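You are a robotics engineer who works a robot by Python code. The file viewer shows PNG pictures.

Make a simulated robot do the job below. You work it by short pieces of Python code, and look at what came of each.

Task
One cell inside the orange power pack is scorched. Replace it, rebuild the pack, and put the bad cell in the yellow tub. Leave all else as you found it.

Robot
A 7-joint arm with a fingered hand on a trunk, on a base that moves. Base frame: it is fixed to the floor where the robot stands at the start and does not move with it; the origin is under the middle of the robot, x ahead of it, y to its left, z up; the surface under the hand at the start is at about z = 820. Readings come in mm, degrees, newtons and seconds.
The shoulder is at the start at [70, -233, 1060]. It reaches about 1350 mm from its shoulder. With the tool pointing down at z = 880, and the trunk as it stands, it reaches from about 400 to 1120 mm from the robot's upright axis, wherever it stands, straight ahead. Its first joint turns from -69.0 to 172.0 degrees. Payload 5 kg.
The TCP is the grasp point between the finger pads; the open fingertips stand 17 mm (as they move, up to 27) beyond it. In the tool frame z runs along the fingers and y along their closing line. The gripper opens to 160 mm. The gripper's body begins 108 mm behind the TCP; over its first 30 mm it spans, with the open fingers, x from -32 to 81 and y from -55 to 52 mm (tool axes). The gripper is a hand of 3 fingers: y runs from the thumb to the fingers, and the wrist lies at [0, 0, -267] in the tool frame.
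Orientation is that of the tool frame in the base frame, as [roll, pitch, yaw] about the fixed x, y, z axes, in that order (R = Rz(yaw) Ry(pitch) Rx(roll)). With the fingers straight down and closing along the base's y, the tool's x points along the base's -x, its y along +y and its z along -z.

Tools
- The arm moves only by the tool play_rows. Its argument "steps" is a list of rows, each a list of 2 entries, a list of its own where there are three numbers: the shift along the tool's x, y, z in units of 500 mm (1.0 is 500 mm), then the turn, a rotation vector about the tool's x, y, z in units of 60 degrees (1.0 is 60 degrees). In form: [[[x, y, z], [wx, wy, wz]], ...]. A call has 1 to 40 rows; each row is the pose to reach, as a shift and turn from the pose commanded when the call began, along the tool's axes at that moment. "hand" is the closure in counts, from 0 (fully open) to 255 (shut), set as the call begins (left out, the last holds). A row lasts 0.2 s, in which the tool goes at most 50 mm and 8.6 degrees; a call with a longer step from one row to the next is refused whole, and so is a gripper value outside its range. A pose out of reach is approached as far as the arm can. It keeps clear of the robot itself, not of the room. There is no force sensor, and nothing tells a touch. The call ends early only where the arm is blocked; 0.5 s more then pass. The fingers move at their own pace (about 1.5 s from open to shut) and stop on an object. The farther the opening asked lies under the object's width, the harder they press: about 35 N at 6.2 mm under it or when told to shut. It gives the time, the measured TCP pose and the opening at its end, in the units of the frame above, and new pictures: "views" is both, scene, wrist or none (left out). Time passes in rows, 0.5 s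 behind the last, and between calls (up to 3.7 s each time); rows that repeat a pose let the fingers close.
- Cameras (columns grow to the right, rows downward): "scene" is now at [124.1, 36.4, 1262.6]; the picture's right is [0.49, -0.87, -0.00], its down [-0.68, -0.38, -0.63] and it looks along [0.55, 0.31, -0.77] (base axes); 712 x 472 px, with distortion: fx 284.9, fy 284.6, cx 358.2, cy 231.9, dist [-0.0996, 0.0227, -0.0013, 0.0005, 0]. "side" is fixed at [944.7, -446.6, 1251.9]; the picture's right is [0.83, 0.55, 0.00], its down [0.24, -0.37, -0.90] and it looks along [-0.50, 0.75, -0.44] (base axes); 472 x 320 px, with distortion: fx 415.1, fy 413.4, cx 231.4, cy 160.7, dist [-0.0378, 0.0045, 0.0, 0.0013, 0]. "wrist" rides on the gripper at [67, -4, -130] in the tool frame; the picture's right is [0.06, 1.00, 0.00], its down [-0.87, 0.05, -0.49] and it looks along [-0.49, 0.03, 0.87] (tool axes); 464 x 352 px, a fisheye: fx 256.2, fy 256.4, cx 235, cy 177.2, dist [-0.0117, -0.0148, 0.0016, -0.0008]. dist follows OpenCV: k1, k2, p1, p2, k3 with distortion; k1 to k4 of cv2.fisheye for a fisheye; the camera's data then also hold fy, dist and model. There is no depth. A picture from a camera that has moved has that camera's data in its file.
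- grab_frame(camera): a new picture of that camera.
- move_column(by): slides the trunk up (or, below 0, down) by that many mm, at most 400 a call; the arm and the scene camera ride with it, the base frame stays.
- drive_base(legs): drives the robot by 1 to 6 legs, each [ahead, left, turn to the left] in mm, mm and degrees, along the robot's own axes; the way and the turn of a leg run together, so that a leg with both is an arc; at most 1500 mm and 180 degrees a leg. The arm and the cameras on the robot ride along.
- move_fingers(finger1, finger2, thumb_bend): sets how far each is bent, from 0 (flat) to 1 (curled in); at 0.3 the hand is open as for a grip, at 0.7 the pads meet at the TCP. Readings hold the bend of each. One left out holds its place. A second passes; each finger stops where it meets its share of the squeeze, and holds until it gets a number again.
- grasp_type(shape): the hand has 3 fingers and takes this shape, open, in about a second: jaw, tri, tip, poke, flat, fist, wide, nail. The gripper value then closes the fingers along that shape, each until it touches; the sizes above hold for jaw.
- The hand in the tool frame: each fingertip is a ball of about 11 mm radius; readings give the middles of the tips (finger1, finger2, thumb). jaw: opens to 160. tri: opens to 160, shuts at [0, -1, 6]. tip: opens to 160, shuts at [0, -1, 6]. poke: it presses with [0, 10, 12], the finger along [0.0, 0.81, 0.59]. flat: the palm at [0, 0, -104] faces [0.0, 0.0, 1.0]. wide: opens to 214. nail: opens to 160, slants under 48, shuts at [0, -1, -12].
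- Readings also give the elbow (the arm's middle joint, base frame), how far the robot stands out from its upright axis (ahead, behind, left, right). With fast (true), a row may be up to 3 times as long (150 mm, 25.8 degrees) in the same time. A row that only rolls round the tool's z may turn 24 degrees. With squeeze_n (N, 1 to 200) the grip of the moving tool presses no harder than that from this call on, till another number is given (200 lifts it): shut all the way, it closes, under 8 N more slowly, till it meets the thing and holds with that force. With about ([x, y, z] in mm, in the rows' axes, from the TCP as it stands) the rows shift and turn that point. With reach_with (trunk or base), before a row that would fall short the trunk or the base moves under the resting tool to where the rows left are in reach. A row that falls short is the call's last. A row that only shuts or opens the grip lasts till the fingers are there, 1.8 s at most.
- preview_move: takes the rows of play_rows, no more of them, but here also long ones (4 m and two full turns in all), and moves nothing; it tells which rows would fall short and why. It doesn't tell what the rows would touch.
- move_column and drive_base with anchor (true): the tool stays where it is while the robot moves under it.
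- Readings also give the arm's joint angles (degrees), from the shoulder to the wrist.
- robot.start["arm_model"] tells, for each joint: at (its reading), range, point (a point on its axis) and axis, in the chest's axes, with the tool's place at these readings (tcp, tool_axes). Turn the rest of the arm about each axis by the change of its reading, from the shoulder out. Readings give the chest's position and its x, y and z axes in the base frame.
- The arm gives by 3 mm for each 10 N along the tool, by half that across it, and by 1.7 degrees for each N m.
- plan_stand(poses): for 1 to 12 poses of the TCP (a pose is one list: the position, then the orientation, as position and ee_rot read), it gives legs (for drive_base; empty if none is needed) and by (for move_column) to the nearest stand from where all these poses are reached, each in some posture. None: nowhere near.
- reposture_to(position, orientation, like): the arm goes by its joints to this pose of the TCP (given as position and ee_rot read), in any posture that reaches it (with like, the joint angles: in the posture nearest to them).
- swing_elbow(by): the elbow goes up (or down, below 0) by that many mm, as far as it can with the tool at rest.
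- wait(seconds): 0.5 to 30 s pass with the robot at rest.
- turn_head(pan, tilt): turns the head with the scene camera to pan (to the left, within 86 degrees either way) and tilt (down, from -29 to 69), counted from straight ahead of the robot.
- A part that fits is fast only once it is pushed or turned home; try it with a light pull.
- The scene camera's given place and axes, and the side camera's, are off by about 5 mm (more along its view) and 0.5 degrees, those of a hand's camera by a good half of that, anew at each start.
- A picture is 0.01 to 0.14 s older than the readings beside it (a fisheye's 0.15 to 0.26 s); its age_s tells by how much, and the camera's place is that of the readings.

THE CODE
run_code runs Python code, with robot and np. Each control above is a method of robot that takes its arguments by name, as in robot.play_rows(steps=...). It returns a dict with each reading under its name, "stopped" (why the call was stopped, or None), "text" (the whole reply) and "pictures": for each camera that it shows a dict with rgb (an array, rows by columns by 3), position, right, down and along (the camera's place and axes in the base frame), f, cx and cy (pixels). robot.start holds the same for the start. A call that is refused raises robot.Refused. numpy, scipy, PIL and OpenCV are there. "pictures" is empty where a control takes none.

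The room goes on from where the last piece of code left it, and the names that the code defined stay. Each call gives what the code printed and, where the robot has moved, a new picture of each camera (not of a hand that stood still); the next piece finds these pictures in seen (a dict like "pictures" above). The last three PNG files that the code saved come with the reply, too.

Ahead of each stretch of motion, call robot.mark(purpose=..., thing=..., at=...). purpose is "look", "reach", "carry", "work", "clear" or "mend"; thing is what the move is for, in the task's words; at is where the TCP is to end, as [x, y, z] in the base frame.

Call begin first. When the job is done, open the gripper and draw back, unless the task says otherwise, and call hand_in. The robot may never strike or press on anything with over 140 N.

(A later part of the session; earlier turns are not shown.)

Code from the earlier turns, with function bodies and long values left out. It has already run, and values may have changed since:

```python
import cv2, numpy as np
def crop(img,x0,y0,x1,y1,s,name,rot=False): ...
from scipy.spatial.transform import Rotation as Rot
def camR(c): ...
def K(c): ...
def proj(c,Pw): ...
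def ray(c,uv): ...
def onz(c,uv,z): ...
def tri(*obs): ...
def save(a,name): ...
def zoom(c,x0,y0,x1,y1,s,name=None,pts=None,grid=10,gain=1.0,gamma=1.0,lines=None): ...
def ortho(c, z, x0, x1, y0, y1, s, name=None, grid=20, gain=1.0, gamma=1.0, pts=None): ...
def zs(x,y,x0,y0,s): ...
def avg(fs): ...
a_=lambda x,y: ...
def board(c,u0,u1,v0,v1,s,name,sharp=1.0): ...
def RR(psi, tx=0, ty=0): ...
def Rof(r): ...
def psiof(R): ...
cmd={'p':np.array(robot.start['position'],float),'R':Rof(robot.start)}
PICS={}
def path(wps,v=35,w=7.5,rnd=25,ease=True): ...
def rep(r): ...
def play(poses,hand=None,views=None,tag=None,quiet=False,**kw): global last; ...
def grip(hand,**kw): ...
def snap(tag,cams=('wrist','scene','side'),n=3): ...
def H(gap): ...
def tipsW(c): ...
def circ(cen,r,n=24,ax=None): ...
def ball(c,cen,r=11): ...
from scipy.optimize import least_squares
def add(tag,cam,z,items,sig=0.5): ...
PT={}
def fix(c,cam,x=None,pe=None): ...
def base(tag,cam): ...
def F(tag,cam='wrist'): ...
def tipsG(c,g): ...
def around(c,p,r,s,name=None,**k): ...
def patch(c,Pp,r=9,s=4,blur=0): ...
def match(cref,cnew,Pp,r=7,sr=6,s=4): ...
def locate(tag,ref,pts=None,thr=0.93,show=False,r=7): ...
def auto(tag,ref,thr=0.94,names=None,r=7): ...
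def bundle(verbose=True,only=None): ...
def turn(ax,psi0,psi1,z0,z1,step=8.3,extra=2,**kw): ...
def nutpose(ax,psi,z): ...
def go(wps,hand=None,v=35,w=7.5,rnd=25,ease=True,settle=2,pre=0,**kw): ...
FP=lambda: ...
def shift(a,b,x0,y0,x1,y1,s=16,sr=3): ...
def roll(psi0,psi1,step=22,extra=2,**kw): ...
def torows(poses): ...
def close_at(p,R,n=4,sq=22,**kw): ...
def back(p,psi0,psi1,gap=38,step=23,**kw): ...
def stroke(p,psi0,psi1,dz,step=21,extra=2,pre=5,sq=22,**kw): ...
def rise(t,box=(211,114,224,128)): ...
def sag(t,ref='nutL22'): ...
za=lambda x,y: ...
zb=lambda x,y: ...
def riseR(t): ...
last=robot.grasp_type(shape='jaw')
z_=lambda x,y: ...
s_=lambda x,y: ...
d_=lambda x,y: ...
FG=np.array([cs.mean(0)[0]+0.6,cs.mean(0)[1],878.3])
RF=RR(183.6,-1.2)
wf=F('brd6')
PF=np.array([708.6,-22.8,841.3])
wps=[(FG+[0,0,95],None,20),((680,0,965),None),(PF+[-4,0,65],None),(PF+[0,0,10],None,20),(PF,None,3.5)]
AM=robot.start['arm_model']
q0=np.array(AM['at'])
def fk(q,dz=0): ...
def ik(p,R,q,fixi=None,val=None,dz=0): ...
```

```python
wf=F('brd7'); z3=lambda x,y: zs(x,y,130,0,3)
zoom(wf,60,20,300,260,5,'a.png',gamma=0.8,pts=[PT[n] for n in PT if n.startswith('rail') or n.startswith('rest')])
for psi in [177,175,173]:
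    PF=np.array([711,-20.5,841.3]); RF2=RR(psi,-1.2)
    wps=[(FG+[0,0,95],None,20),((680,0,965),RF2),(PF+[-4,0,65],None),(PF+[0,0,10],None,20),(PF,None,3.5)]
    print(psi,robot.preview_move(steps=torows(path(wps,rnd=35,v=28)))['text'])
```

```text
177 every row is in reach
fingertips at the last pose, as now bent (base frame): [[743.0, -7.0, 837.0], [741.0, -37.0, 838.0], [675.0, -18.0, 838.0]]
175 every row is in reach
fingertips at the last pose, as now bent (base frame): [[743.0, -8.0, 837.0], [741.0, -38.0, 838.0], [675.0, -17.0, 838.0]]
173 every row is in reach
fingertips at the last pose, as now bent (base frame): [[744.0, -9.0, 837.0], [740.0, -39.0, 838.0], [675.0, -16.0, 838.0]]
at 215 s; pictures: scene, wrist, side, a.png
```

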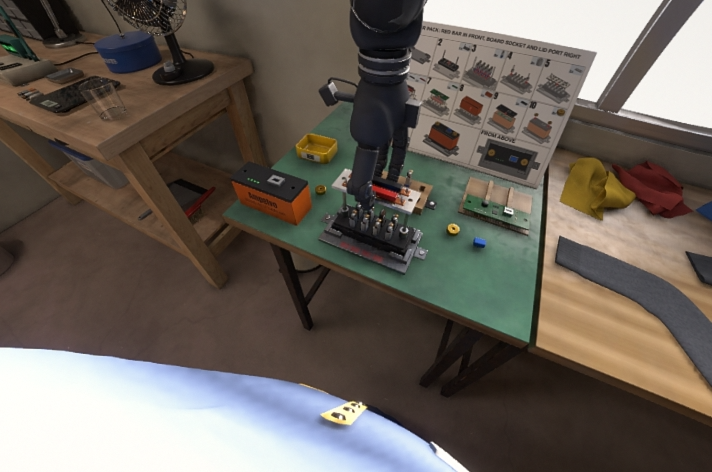

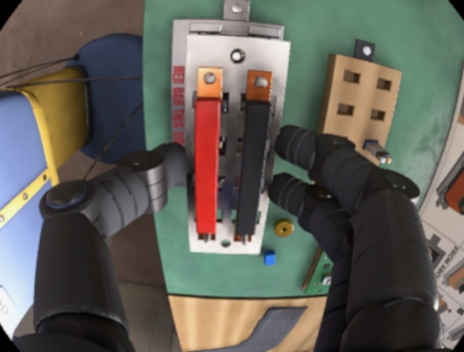

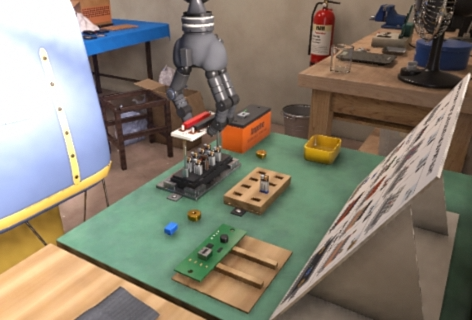

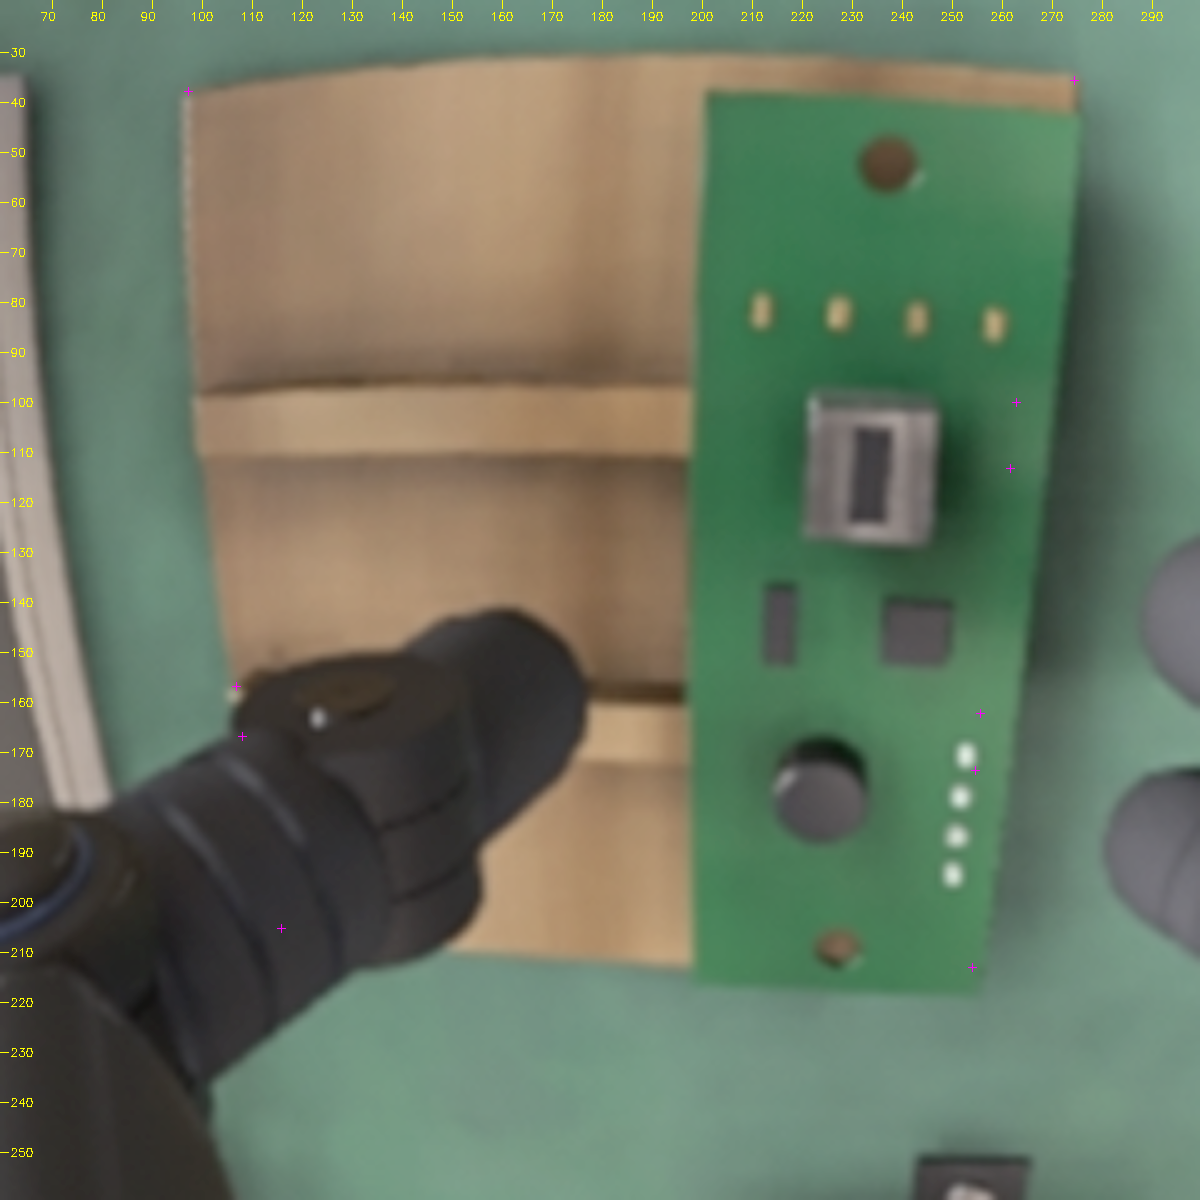

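```python
print(onz(wf,[zs(195,398,60,20,5),zs(200,457,60,20,5)],833.5).round(1))
PF=np.array([712,-20.5,841.3]); RF2=RR(176,-1.2)
robot.mark(purpose="carry",thing="white cell frame with the two bars",at=PF.tolist())
go([(FG+[0,0,95],None,20),((680,0,965),RF2),(PF+[-4,0,65],None),(PF+[0,0,10],None,20),(PF,None,3.5)],rnd=35,v=26,settle=2,tag='frmset')
w,s,d=snap('frm7')
print(shift(PICS['frm6']['wrist'],PICS['frm7']['wrist'],195,70,270,110,sr=6))
zoom(F('frm7'),130,0,360,290,4,'a.png',gamma=0.8,grid=20)
zoom(F('frm7','side'),170,180,330,320,7,'b.png',gamma=0.8,grid=10)
zoom(F('frm7','scene'),315,160,435,280,10,'c.png',gamma=0.6)
```

```text
[[730.2 -49.5 833.5]
 [729.8 -40.4 833.5]]
t 220.3 pos [711.3, -19.0, 844.3] psi 175.8 err [-0.7  1.5  3. ] [-0.1   0.01 -0.2 ] gap 45.7 tips [[15.2, 31.6, 6.7], [-15.0, 31.9, 6.8], [-0.6, -34.9, 4.0]] J [137.3, 10.0, -138.7, 110.5, -40.3, 30.5, -171.8]  
(0.0, -0.12)
at 220 s; pictures: scene, wrist, side, a.png, b.png, c.png
```

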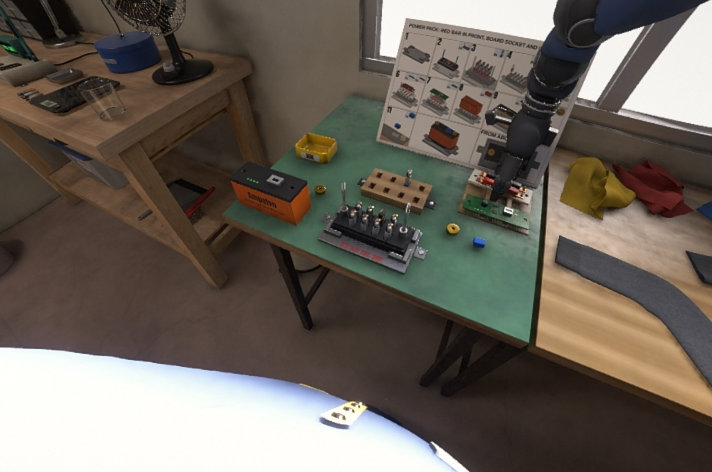

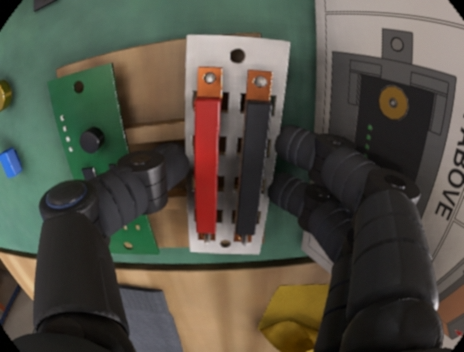

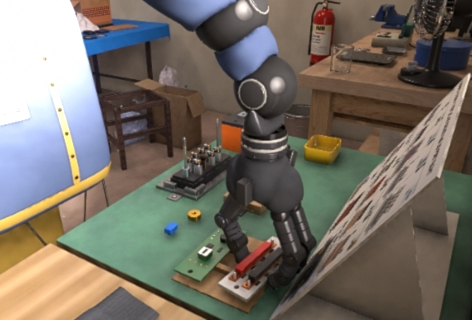

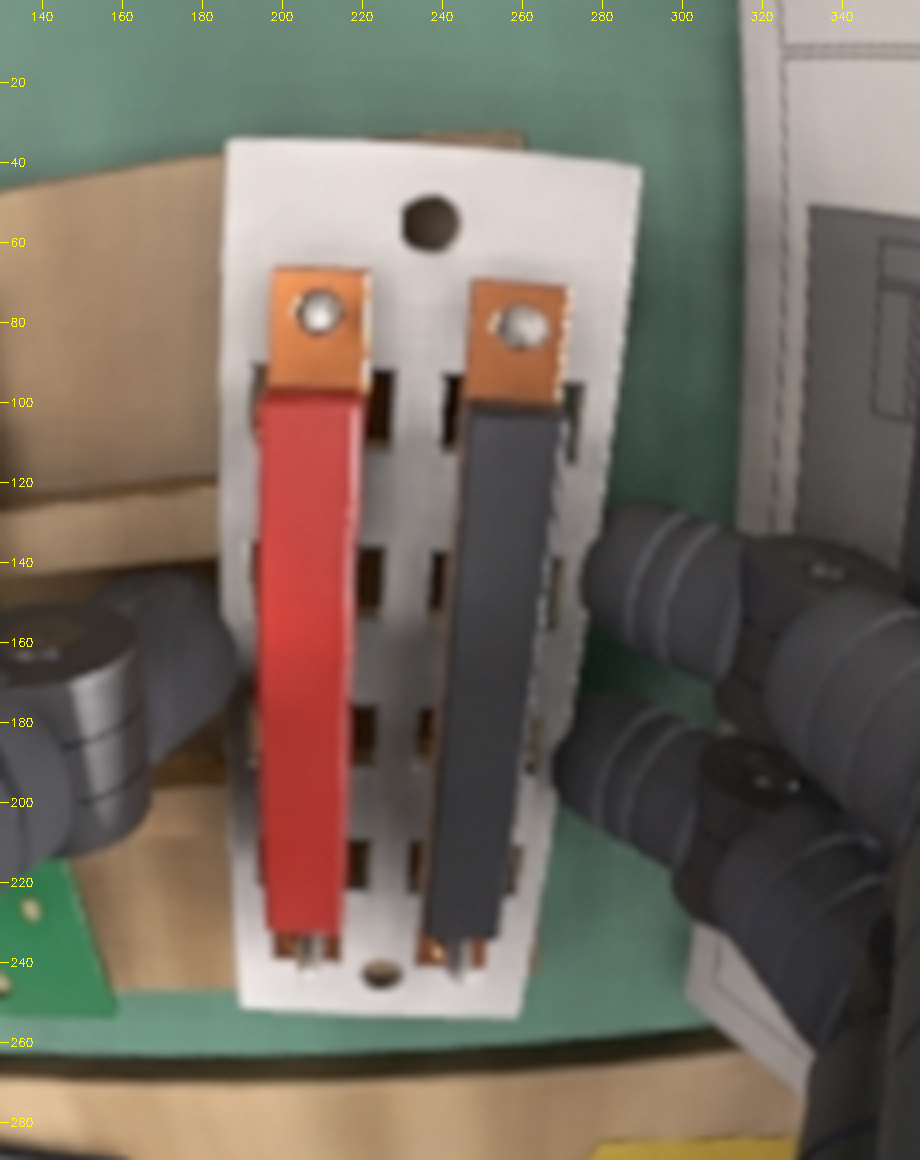

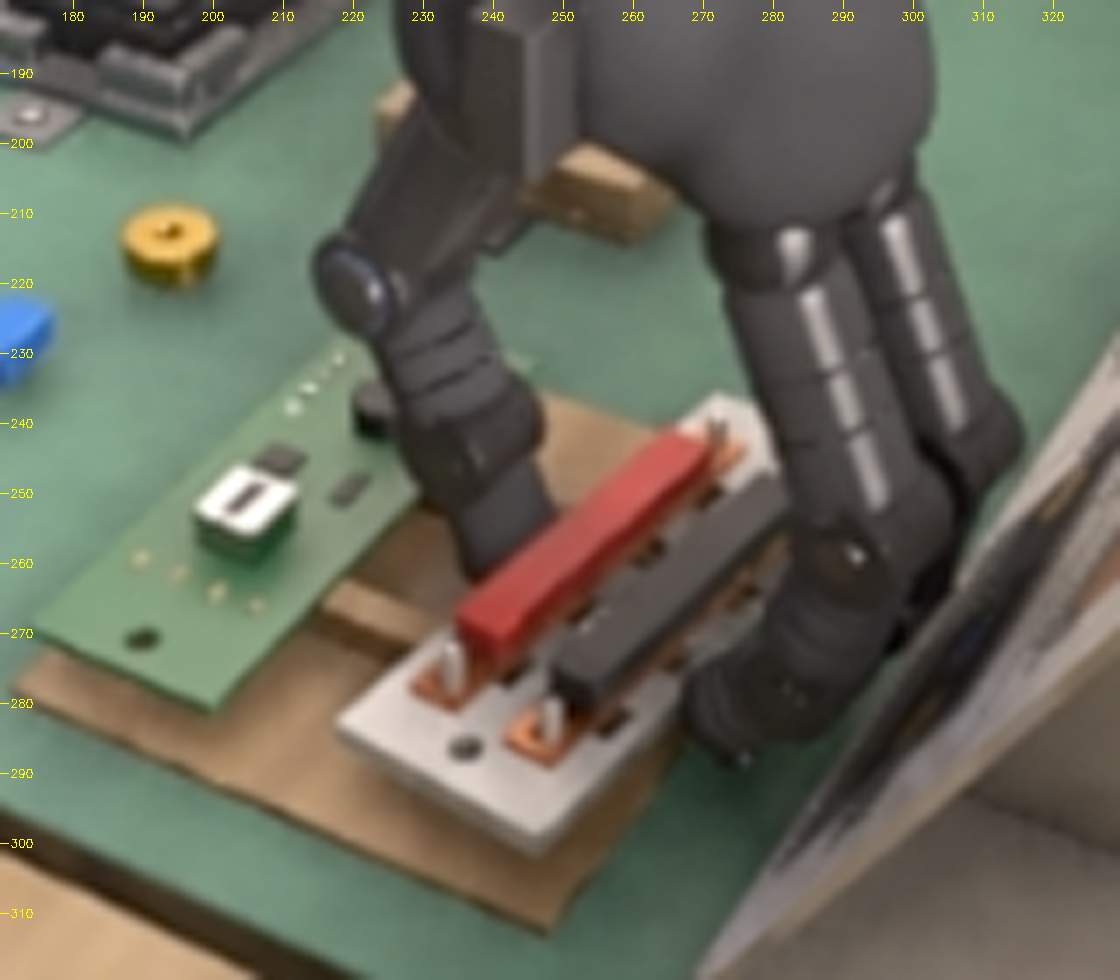

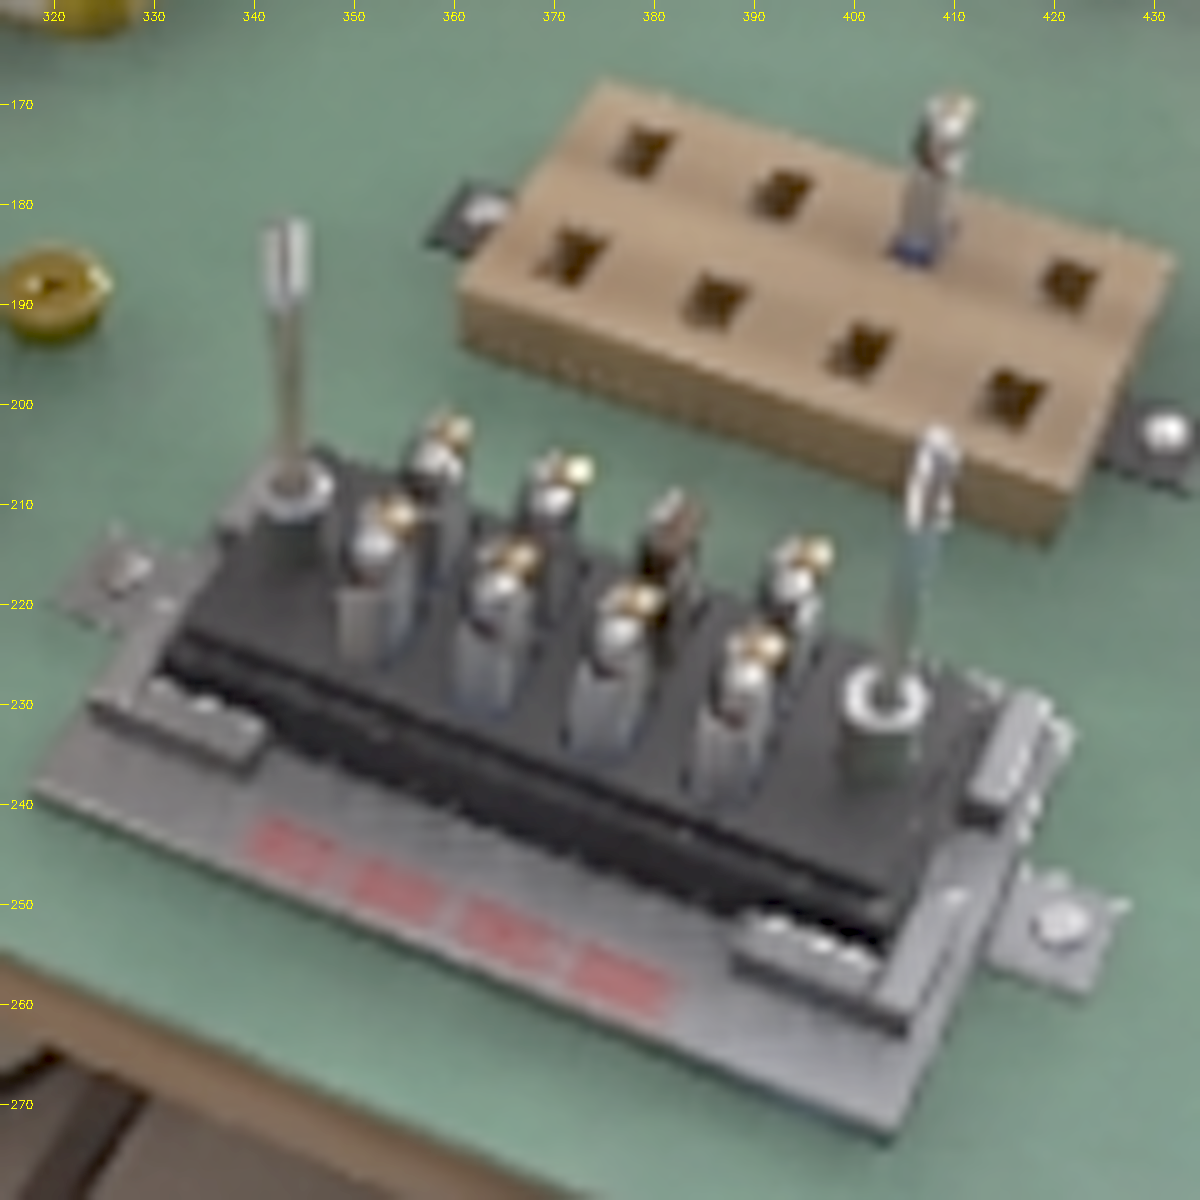

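```python
robot.mark(purpose="clear",thing="white cell frame with the two bars",at=[712,-20.5,885])
p=cmd['p'].copy(); R=cmd['R']
play([(p+[0,0,z],R) for z in [1.2,1.6,2.0,7,20,34,41,42]],hand=H(59),tag='relF')
w,s,d=snap('frm8')
robot.mark(purpose="reach",thing="scorched cell",at=[470,168,880])
go([((700,-12,960),RR(160)),((560,110,995),RR(20)),((480,163,985),RR(-70)),((468,168,972),RR(-86.5))],rnd=30,w=15,v=30,fast=True,settle=0,tag='overC')
last=robot.grasp_type(shape='nail'); rep(last)
w,s,d=snap('cell0')
go([((468,168,922),RR(-86.5))],hand=H(16),v=5,settle=4,tag='overC2')
w,s,d=snap('cell1')
zoom(F('frm8'),130,0,360,290,3,'c.png',gamma=0.8,grid=20)
zoom(F('cell1'),130,70,350,220,6,'a.png',gamma=0.7)
zoom(F('cell1','side'),160,85,250,190,10,'b.png',gamma=0.7)
```

```text
t 222.4 pos [711.2, -19.3, 886.1] psi 175.8 err [-0.8  1.2  2.8] [ 0.01  0.1  -0.2 ] gap 58.4 tips [[14.9, 39.9, 6.6], [-14.7, 40.1, 7.7], [0.3, -40.4, 4.2]] J [140.5, 10.4, -138.2, 109.9, -41.0, 34.4, -172.4]  
t 227.2 pos [466.6, 168.8, 974.1] psi -86.5 err [-1.4  0.8  2.1] [-0.08 -0.31 -0.  ] gap 58.4 tips [[14.9, 39.9, 6.6], [-14.7, 40.1, 7.7], [0.3, -40.4, 4.2]] J [131.2, 6.4, -94.2, 119.5, -68.4, 35.1, 114.9]  
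t 228.1 pos [466.7, 168.8, 973.8] psi -86.5 err [-1.3  0.8  1.8] [-0.09 -0.21 -0.  ] gap 159.9 tips [[15.6, 89.0, 7.5], [-15.2, 90.7, 7.0], [-0.5, -89.5, 5.8]] J [131.1, 6.4, -94.2, 119.5, -68.3, 35.1, 114.8]  
t 231.6 pos [466.4, 168.2, 923.7] psi -86.5 err [-1.6  0.2  1.7] [-0.09 -0.21 -0.  ] gap 15.9 tips [[15.3, 18.5, -11.9], [-14.9, 18.0, -12.1], [-0.1, -19.9, -13.5]] J [127.8, 5.3, -96.3, 121.5, -66.8, 30.0, 116.8]
at 232 s; pictures: scene, wrist, side, c.png, a.png, b.png
```

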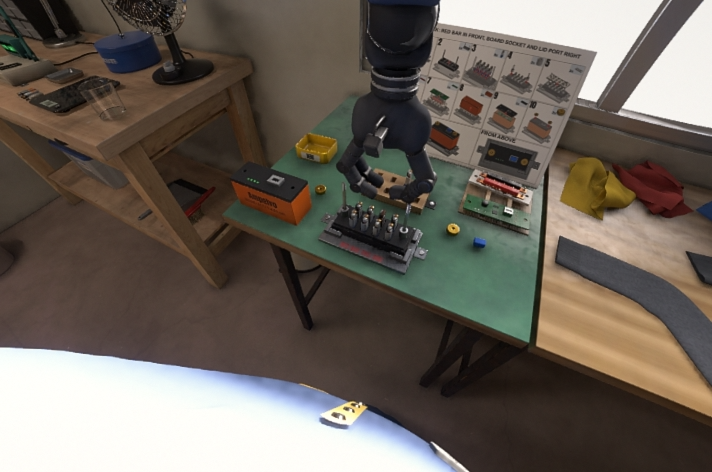

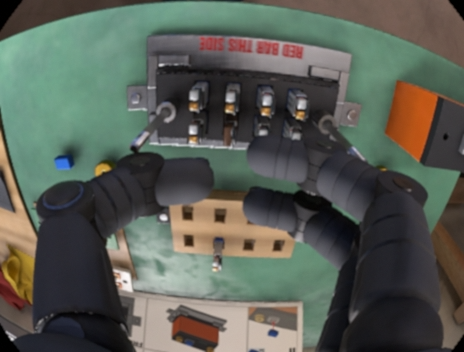

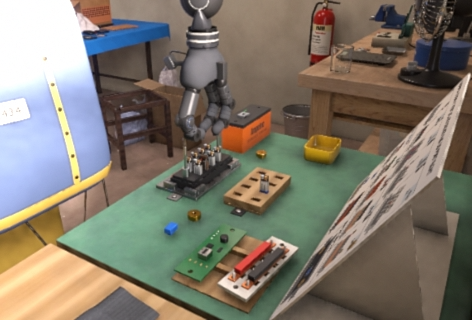

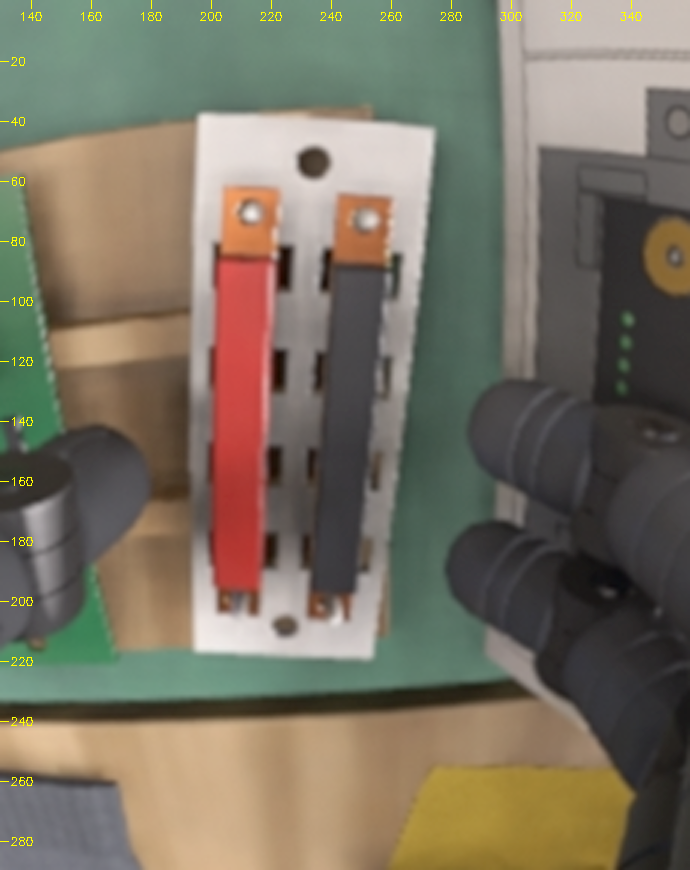

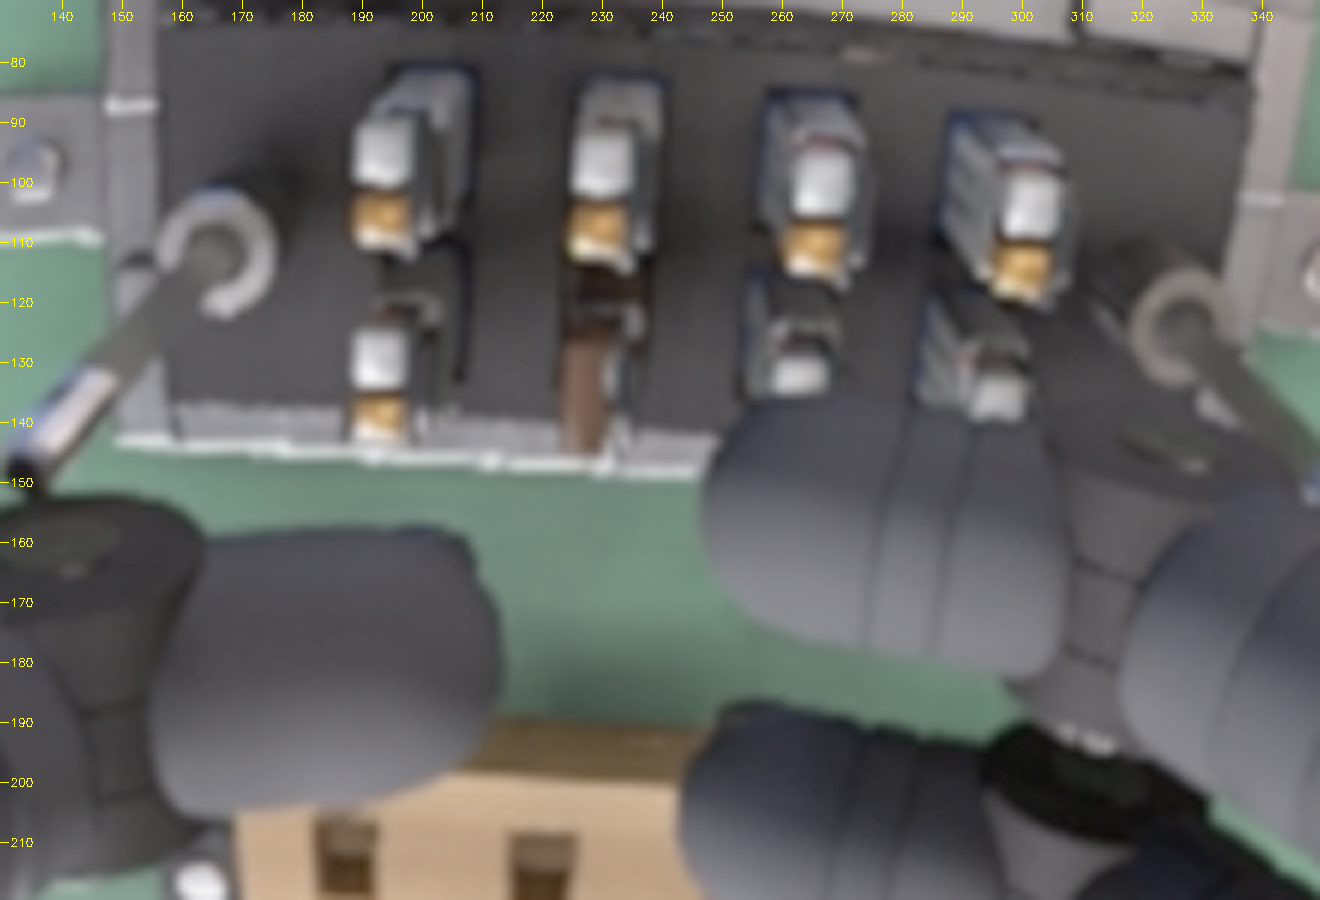

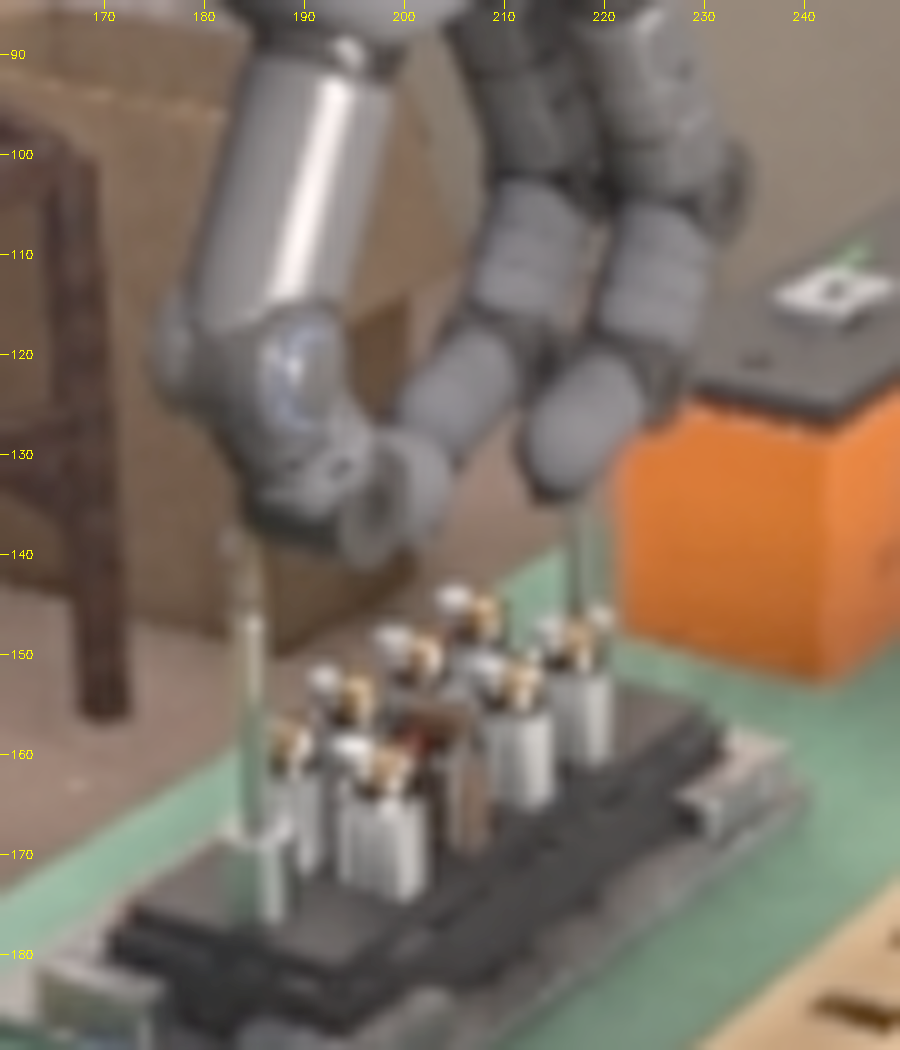

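```python
c=F('cell1'); 
print(c['rgb'].shape, c['position'])
zoom(c,0,0,464,352,2,'a.png',grid=40)
around(c,[460,175,880],75,6,'b.png')
cs=F('cell1','side')
around(cs,[460,175,890],60,7,'c.png')
```

```text
(352, 464, 3) [ 402.55273861  161.34235556 1047.15669679]
at 232 s; pictures: a.png, b.png, c.png
```

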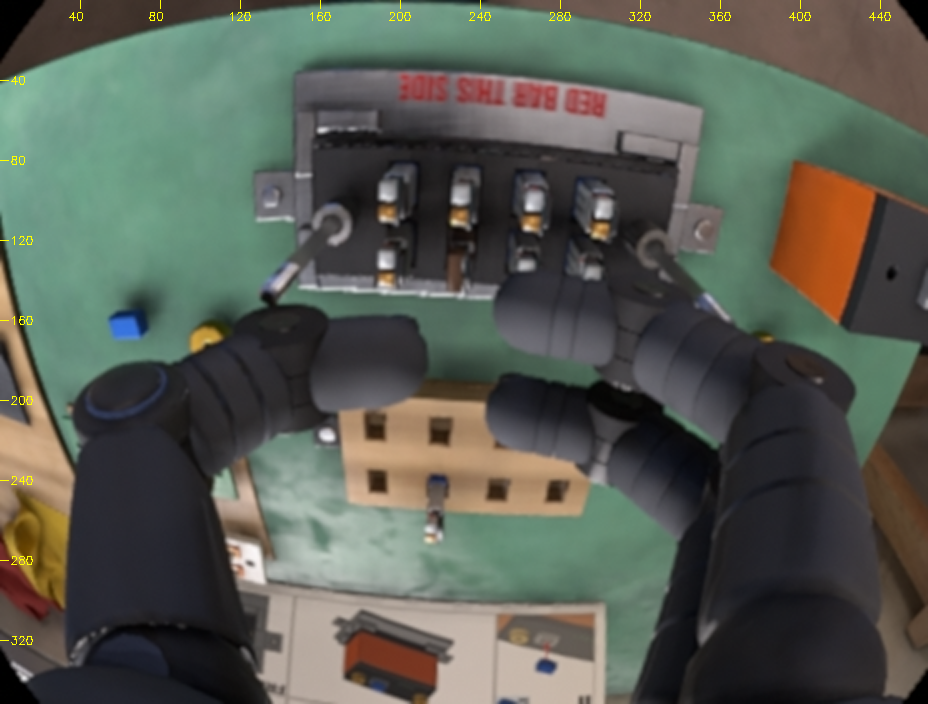

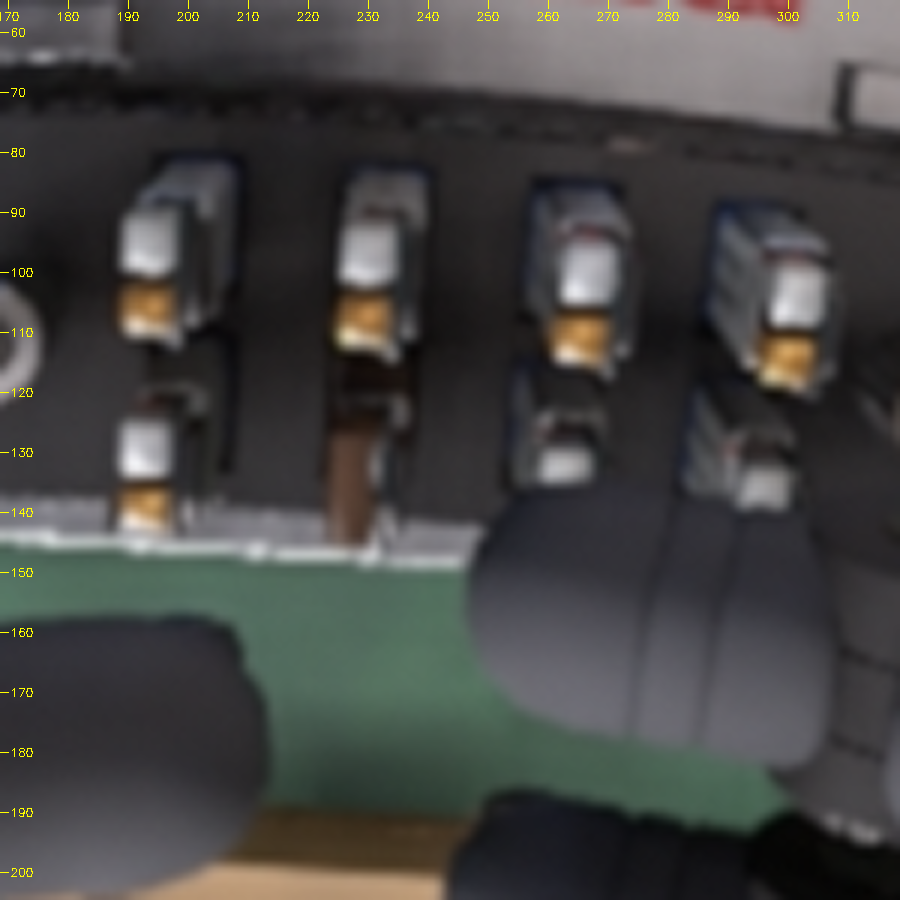

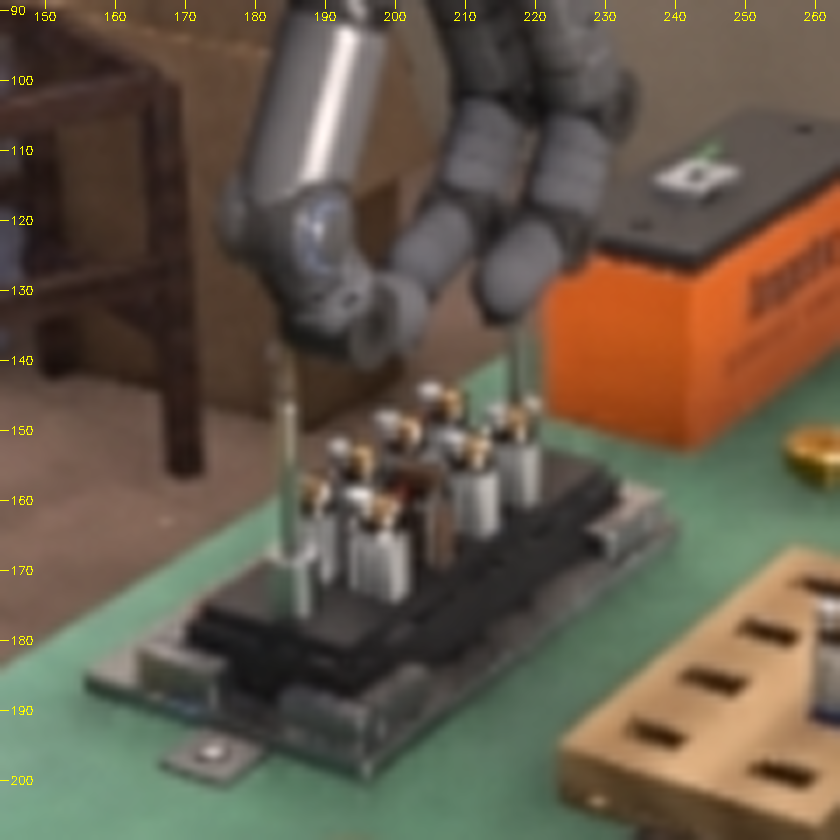

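```python
P0=np.array([608,169.6,865.])
cand=[]
for t in PICS:
    if 'wrist' not in PICS[t]: continue
    try: c=F(t)
    except Exception as e: continue
    d=np.linalg.norm(c['position']-P0); uv=proj(c,P0)[0]
    if 15<uv[0]<450 and 15<uv[1]<337 and (P0-c['position'])@c['along']>0:
        cand.append((round(d),t,uv.round().tolist(),(c['position']-P0).round().tolist()))
cand.sort()
for x in cand[:30]: print(x)
ims=[]
for d,t,uv,_ in cand[:12]:
    a=around(F(t),P0,30,5,grid=0); cv2.putText(a,t,(5,15),0,.5,(255,255,0),1); ims.append(a)
save(np.vstack([np.hstack(ims[i:i+4]) for i in (0,4,8)]),'a.png')
```

```text
(223, 'brd2', [39.0, 120.0], [-146.0, -57.0, 160.0])
(223, 'brd3', [39.0, 120.0], [-146.0, -57.0, 160.0])
(226, 'frm3', [418.0, 190.0], [-163.0, 73.0, 138.0])
(231, 'frm4', [414.0, 185.0], [-163.0, 73.0, 145.0])
(232, 'brd4', [47.0, 116.0], [-146.0, -57.0, 172.0])
(237, 'nutL14', [51.0, 45.0], [-152.0, 3.0, 182.0])
(237, 'nutL15', [51.0, 45.0], [-152.0, 3.0, 182.0])
(238, 'hous2', [53.0, 112.0], [-149.0, -56.0, 177.0])
(238, 'hous3', [53.0, 112.0], [-149.0, -56.0, 177.0])
(238, 'nutR10', [61.0, 64.0], [-107.0, -100.0, 188.0])
(241, 'nutL16', [55.0, 45.0], [-152.0, 3.0, 188.0])
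(246, 'frm5', [400.0, 172.0], [-163.0, 73.0, 168.0])
(251, 'brd1', [65.0, 106.0], [-148.0, -57.0, 195.0])
(251, 'hous4', [64.0, 106.0], [-149.0, -56.0, 195.0])
(256, 'frm1', [394.0, 165.0], [-161.0, 74.0, 185.0])
(258, 'brd5', [68.0, 104.0], [-146.0, -57.0, 206.0])
(260, 'plug3', [70.0, 127.0], [-148.0, -78.0, 199.0])
(260, 'plug4', [69.0, 127.0], [-149.0, -78.0, 199.0])
(261, 'nutR5', [398.0, 158.0], [-179.0, 8.0, 189.0])
(261, 'nutR7', [398.0, 158.0], [-179.0, 8.0, 189.0])
(262, 'nutR3', [397.0, 164.0], [-181.0, 7.0, 188.0])
(263, 'nutL17', [413.0, 152.0], [-134.0, 130.0, 185.0])
(263, 'nutR11', [397.0, 157.0], [-179.0, 8.0, 192.0])
(263, 'nutR9', [397.0, 157.0], [-179.0, 8.0, 192.0])
(264, 'nutR12', [396.0, 156.0], [-179.0, 8.0, 194.0])
(266, 'nutL13', [74.0, 42.0], [-151.0, 3.0, 218.0])
(266, 'nutL7', [51.0, 132.0], [-177.0, 4.0, 198.0])
(267, 'nutL8', [52.0, 132.0], [-177.0, 4.0, 199.0])
(271, 'nutL5', [59.0, 128.0], [-182.0, 6.0, 201.0])
(273, 'frm6', [381.0, 154.0], [-163.0, 73.0, 206.0])
at 232 s; pictures: a.png
```

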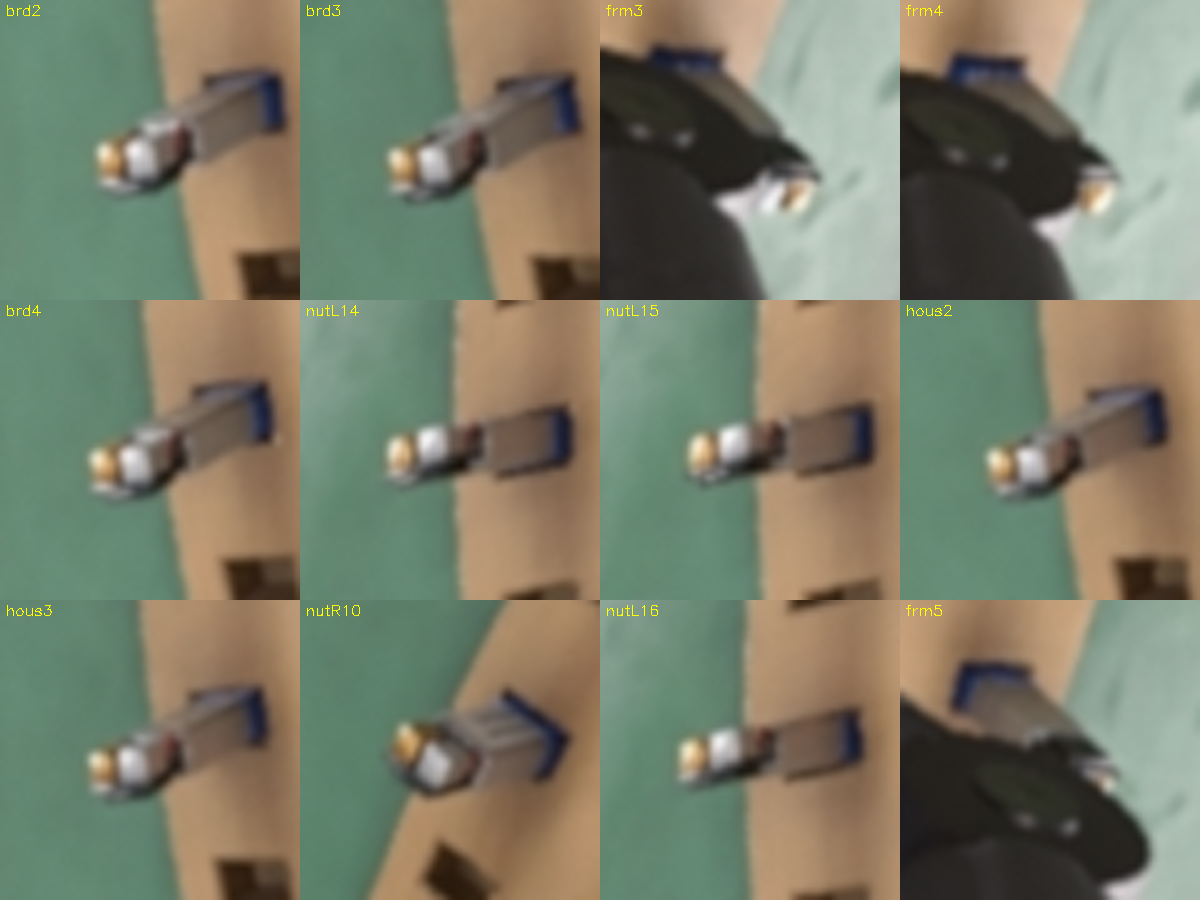

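```python
yaw=np.radians(3.3); EX=np.array([np.cos(yaw),np.sin(yaw),0]); EY=np.array([-np.sin(yaw),np.cos(yaw),0]); EZ=np.array([0,0,1.])
def rect(c,o,eu,ev,u0,u1,v0,v1,s,grid=5,gamma=1.0,lab=None,vabs=0):
    us=u0+(np.arange(int((u1-u0)*s))+.5)/s; vs=v1-(np.arange(int((v1-v0)*s))+.5)/s
    V,U=np.meshgrid(vs,us,indexing='ij')
    Pp=np.array(o,float)+U.reshape(-1,1)*eu+V.reshape(-1,1)*ev
    uv=proj(c,Pp).astype(np.float32)
    a=cv2.remap(c['rgb'],uv[:,0].reshape(U.shape),uv[:,1].reshape(U.shape),cv2.INTER_CUBIC).astype(float)
    a=np.ascontiguousarray(np.clip(255*(np.clip(a,0,255)/255)**gamma,0,255).astype(np.uint8))
    if grid:
        for v in range(int(np.ceil(v0/grid))*grid,int(v1),grid):
            r=int((v1-v)*s); cv2.line(a,(0,r),(8,r),(255,255,0),1); cv2.putText(a,str(v+vabs),(10,r+4),0,0.35,(255,255,0),1)
            for u in range(int(np.ceil(u0/grid))*grid,int(u1),grid): cv2.circle(a,(int((u-u0)*s),r),1,(255,255,0),-1)
        for u in range(int(np.ceil(u0/grid))*grid,int(u1),grid):
            q=int((u-u0)*s); cv2.line(a,(q,0),(q,8),(255,255,0),1); cv2.putText(a,str(u),(q-6,20),0,0.35,(255,255,0),1)
    if lab: cv2.putText(a,lab,(40,a.shape[0]-6),0,.5,(255,0,255),1)
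    return a
S0=np.array([608,169.6,0.])
ims=[rect(F(t),S0-7.5*EX,-EY,EZ,-15,15,830,895,9,lab=t) for t in ('nutL14','cell1','nutR10','brd3')]
ims2=[rect(F(t),S0-4*EY,EX,EZ,-15,15,830,895,9,lab=t) for t in ('nutR10','brd3')]+[rect(F('cell1','side'),S0-4*EY,EX,EZ,-15,15,830,895,9,lab='side'),rect(F('frm3'),S0+4*EY,EX,EZ,-15,15,830,895,9,lab='frm3')]
save(np.vstack([np.hstack(ims),np.hstack(ims2)]),'a.png')
```

```text
at 232 s; pictures: a.png
```

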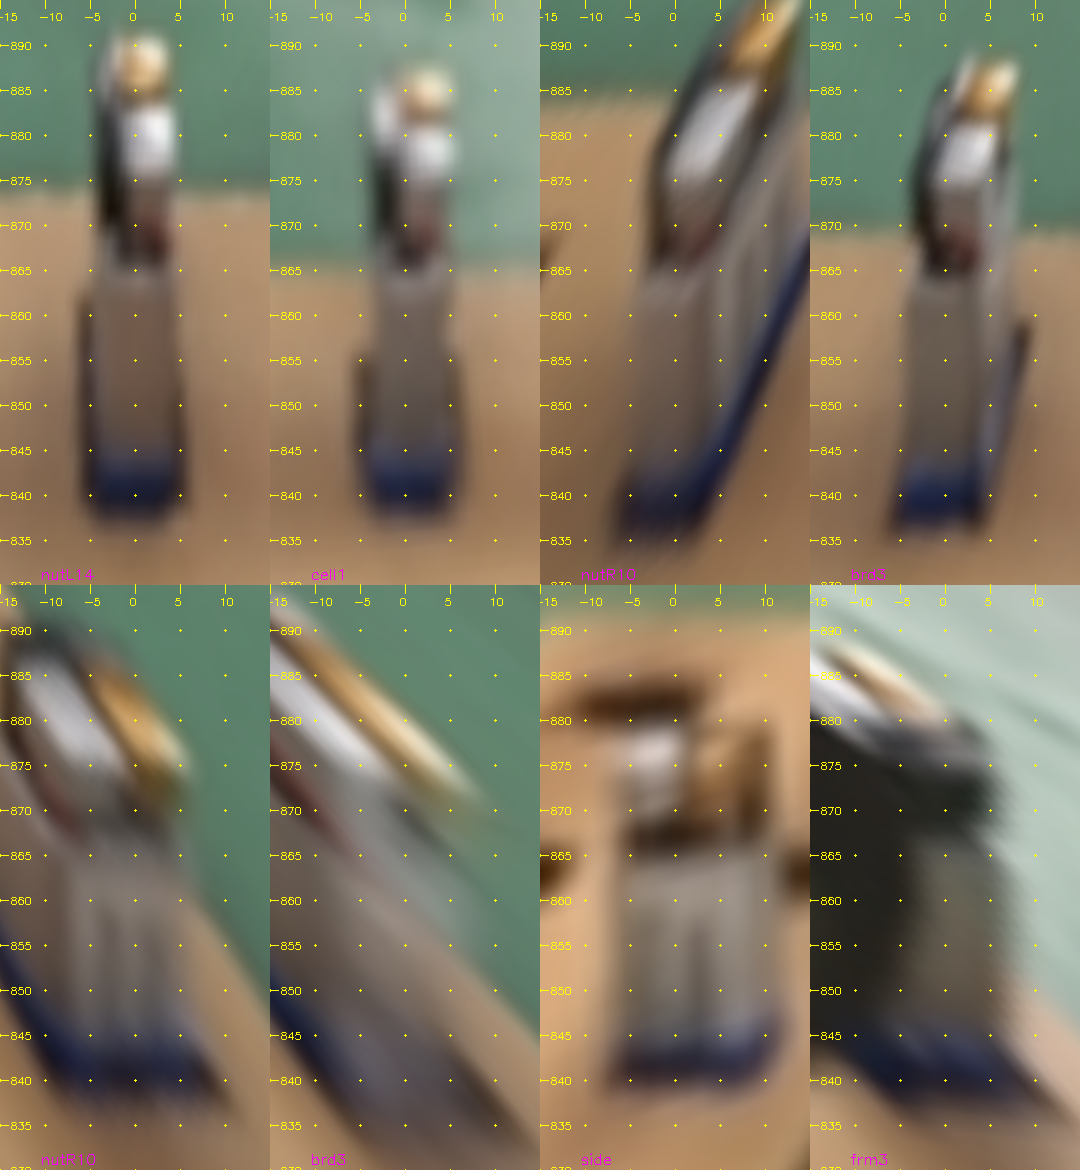

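```python
ims=[]
for t in ('frm6','cell0','cell1'):
    ims.append(ortho(F(t),883,425,490,130,225,6.0,grid=10))
ims.append(ortho(F('cell1','scene'),883,425,490,130,225,6.0,grid=10))
save(np.vstack([np.hstack(ims[:2]),np.hstack(ims[2:])]),'a.png')
for t in ('frm6','cell0','cell1'): print(t,F(t)['position'].round(1))
C0=np.array([466,168,0.])
ims2=[rect(F('cell1','side'),C0+7.5*EX,EY,EZ,-45,60,840,900,9,lab='side +X face')]
save(np.hstack(ims2),'b.png')
```

```text
frm6 [ 444.7  242.9 1071.4]
cell0 [ 402.6  161.3 1097.2]
cell1 [ 402.6  161.3 1047.2]
at 232 s; pictures: a.png, b.png
```

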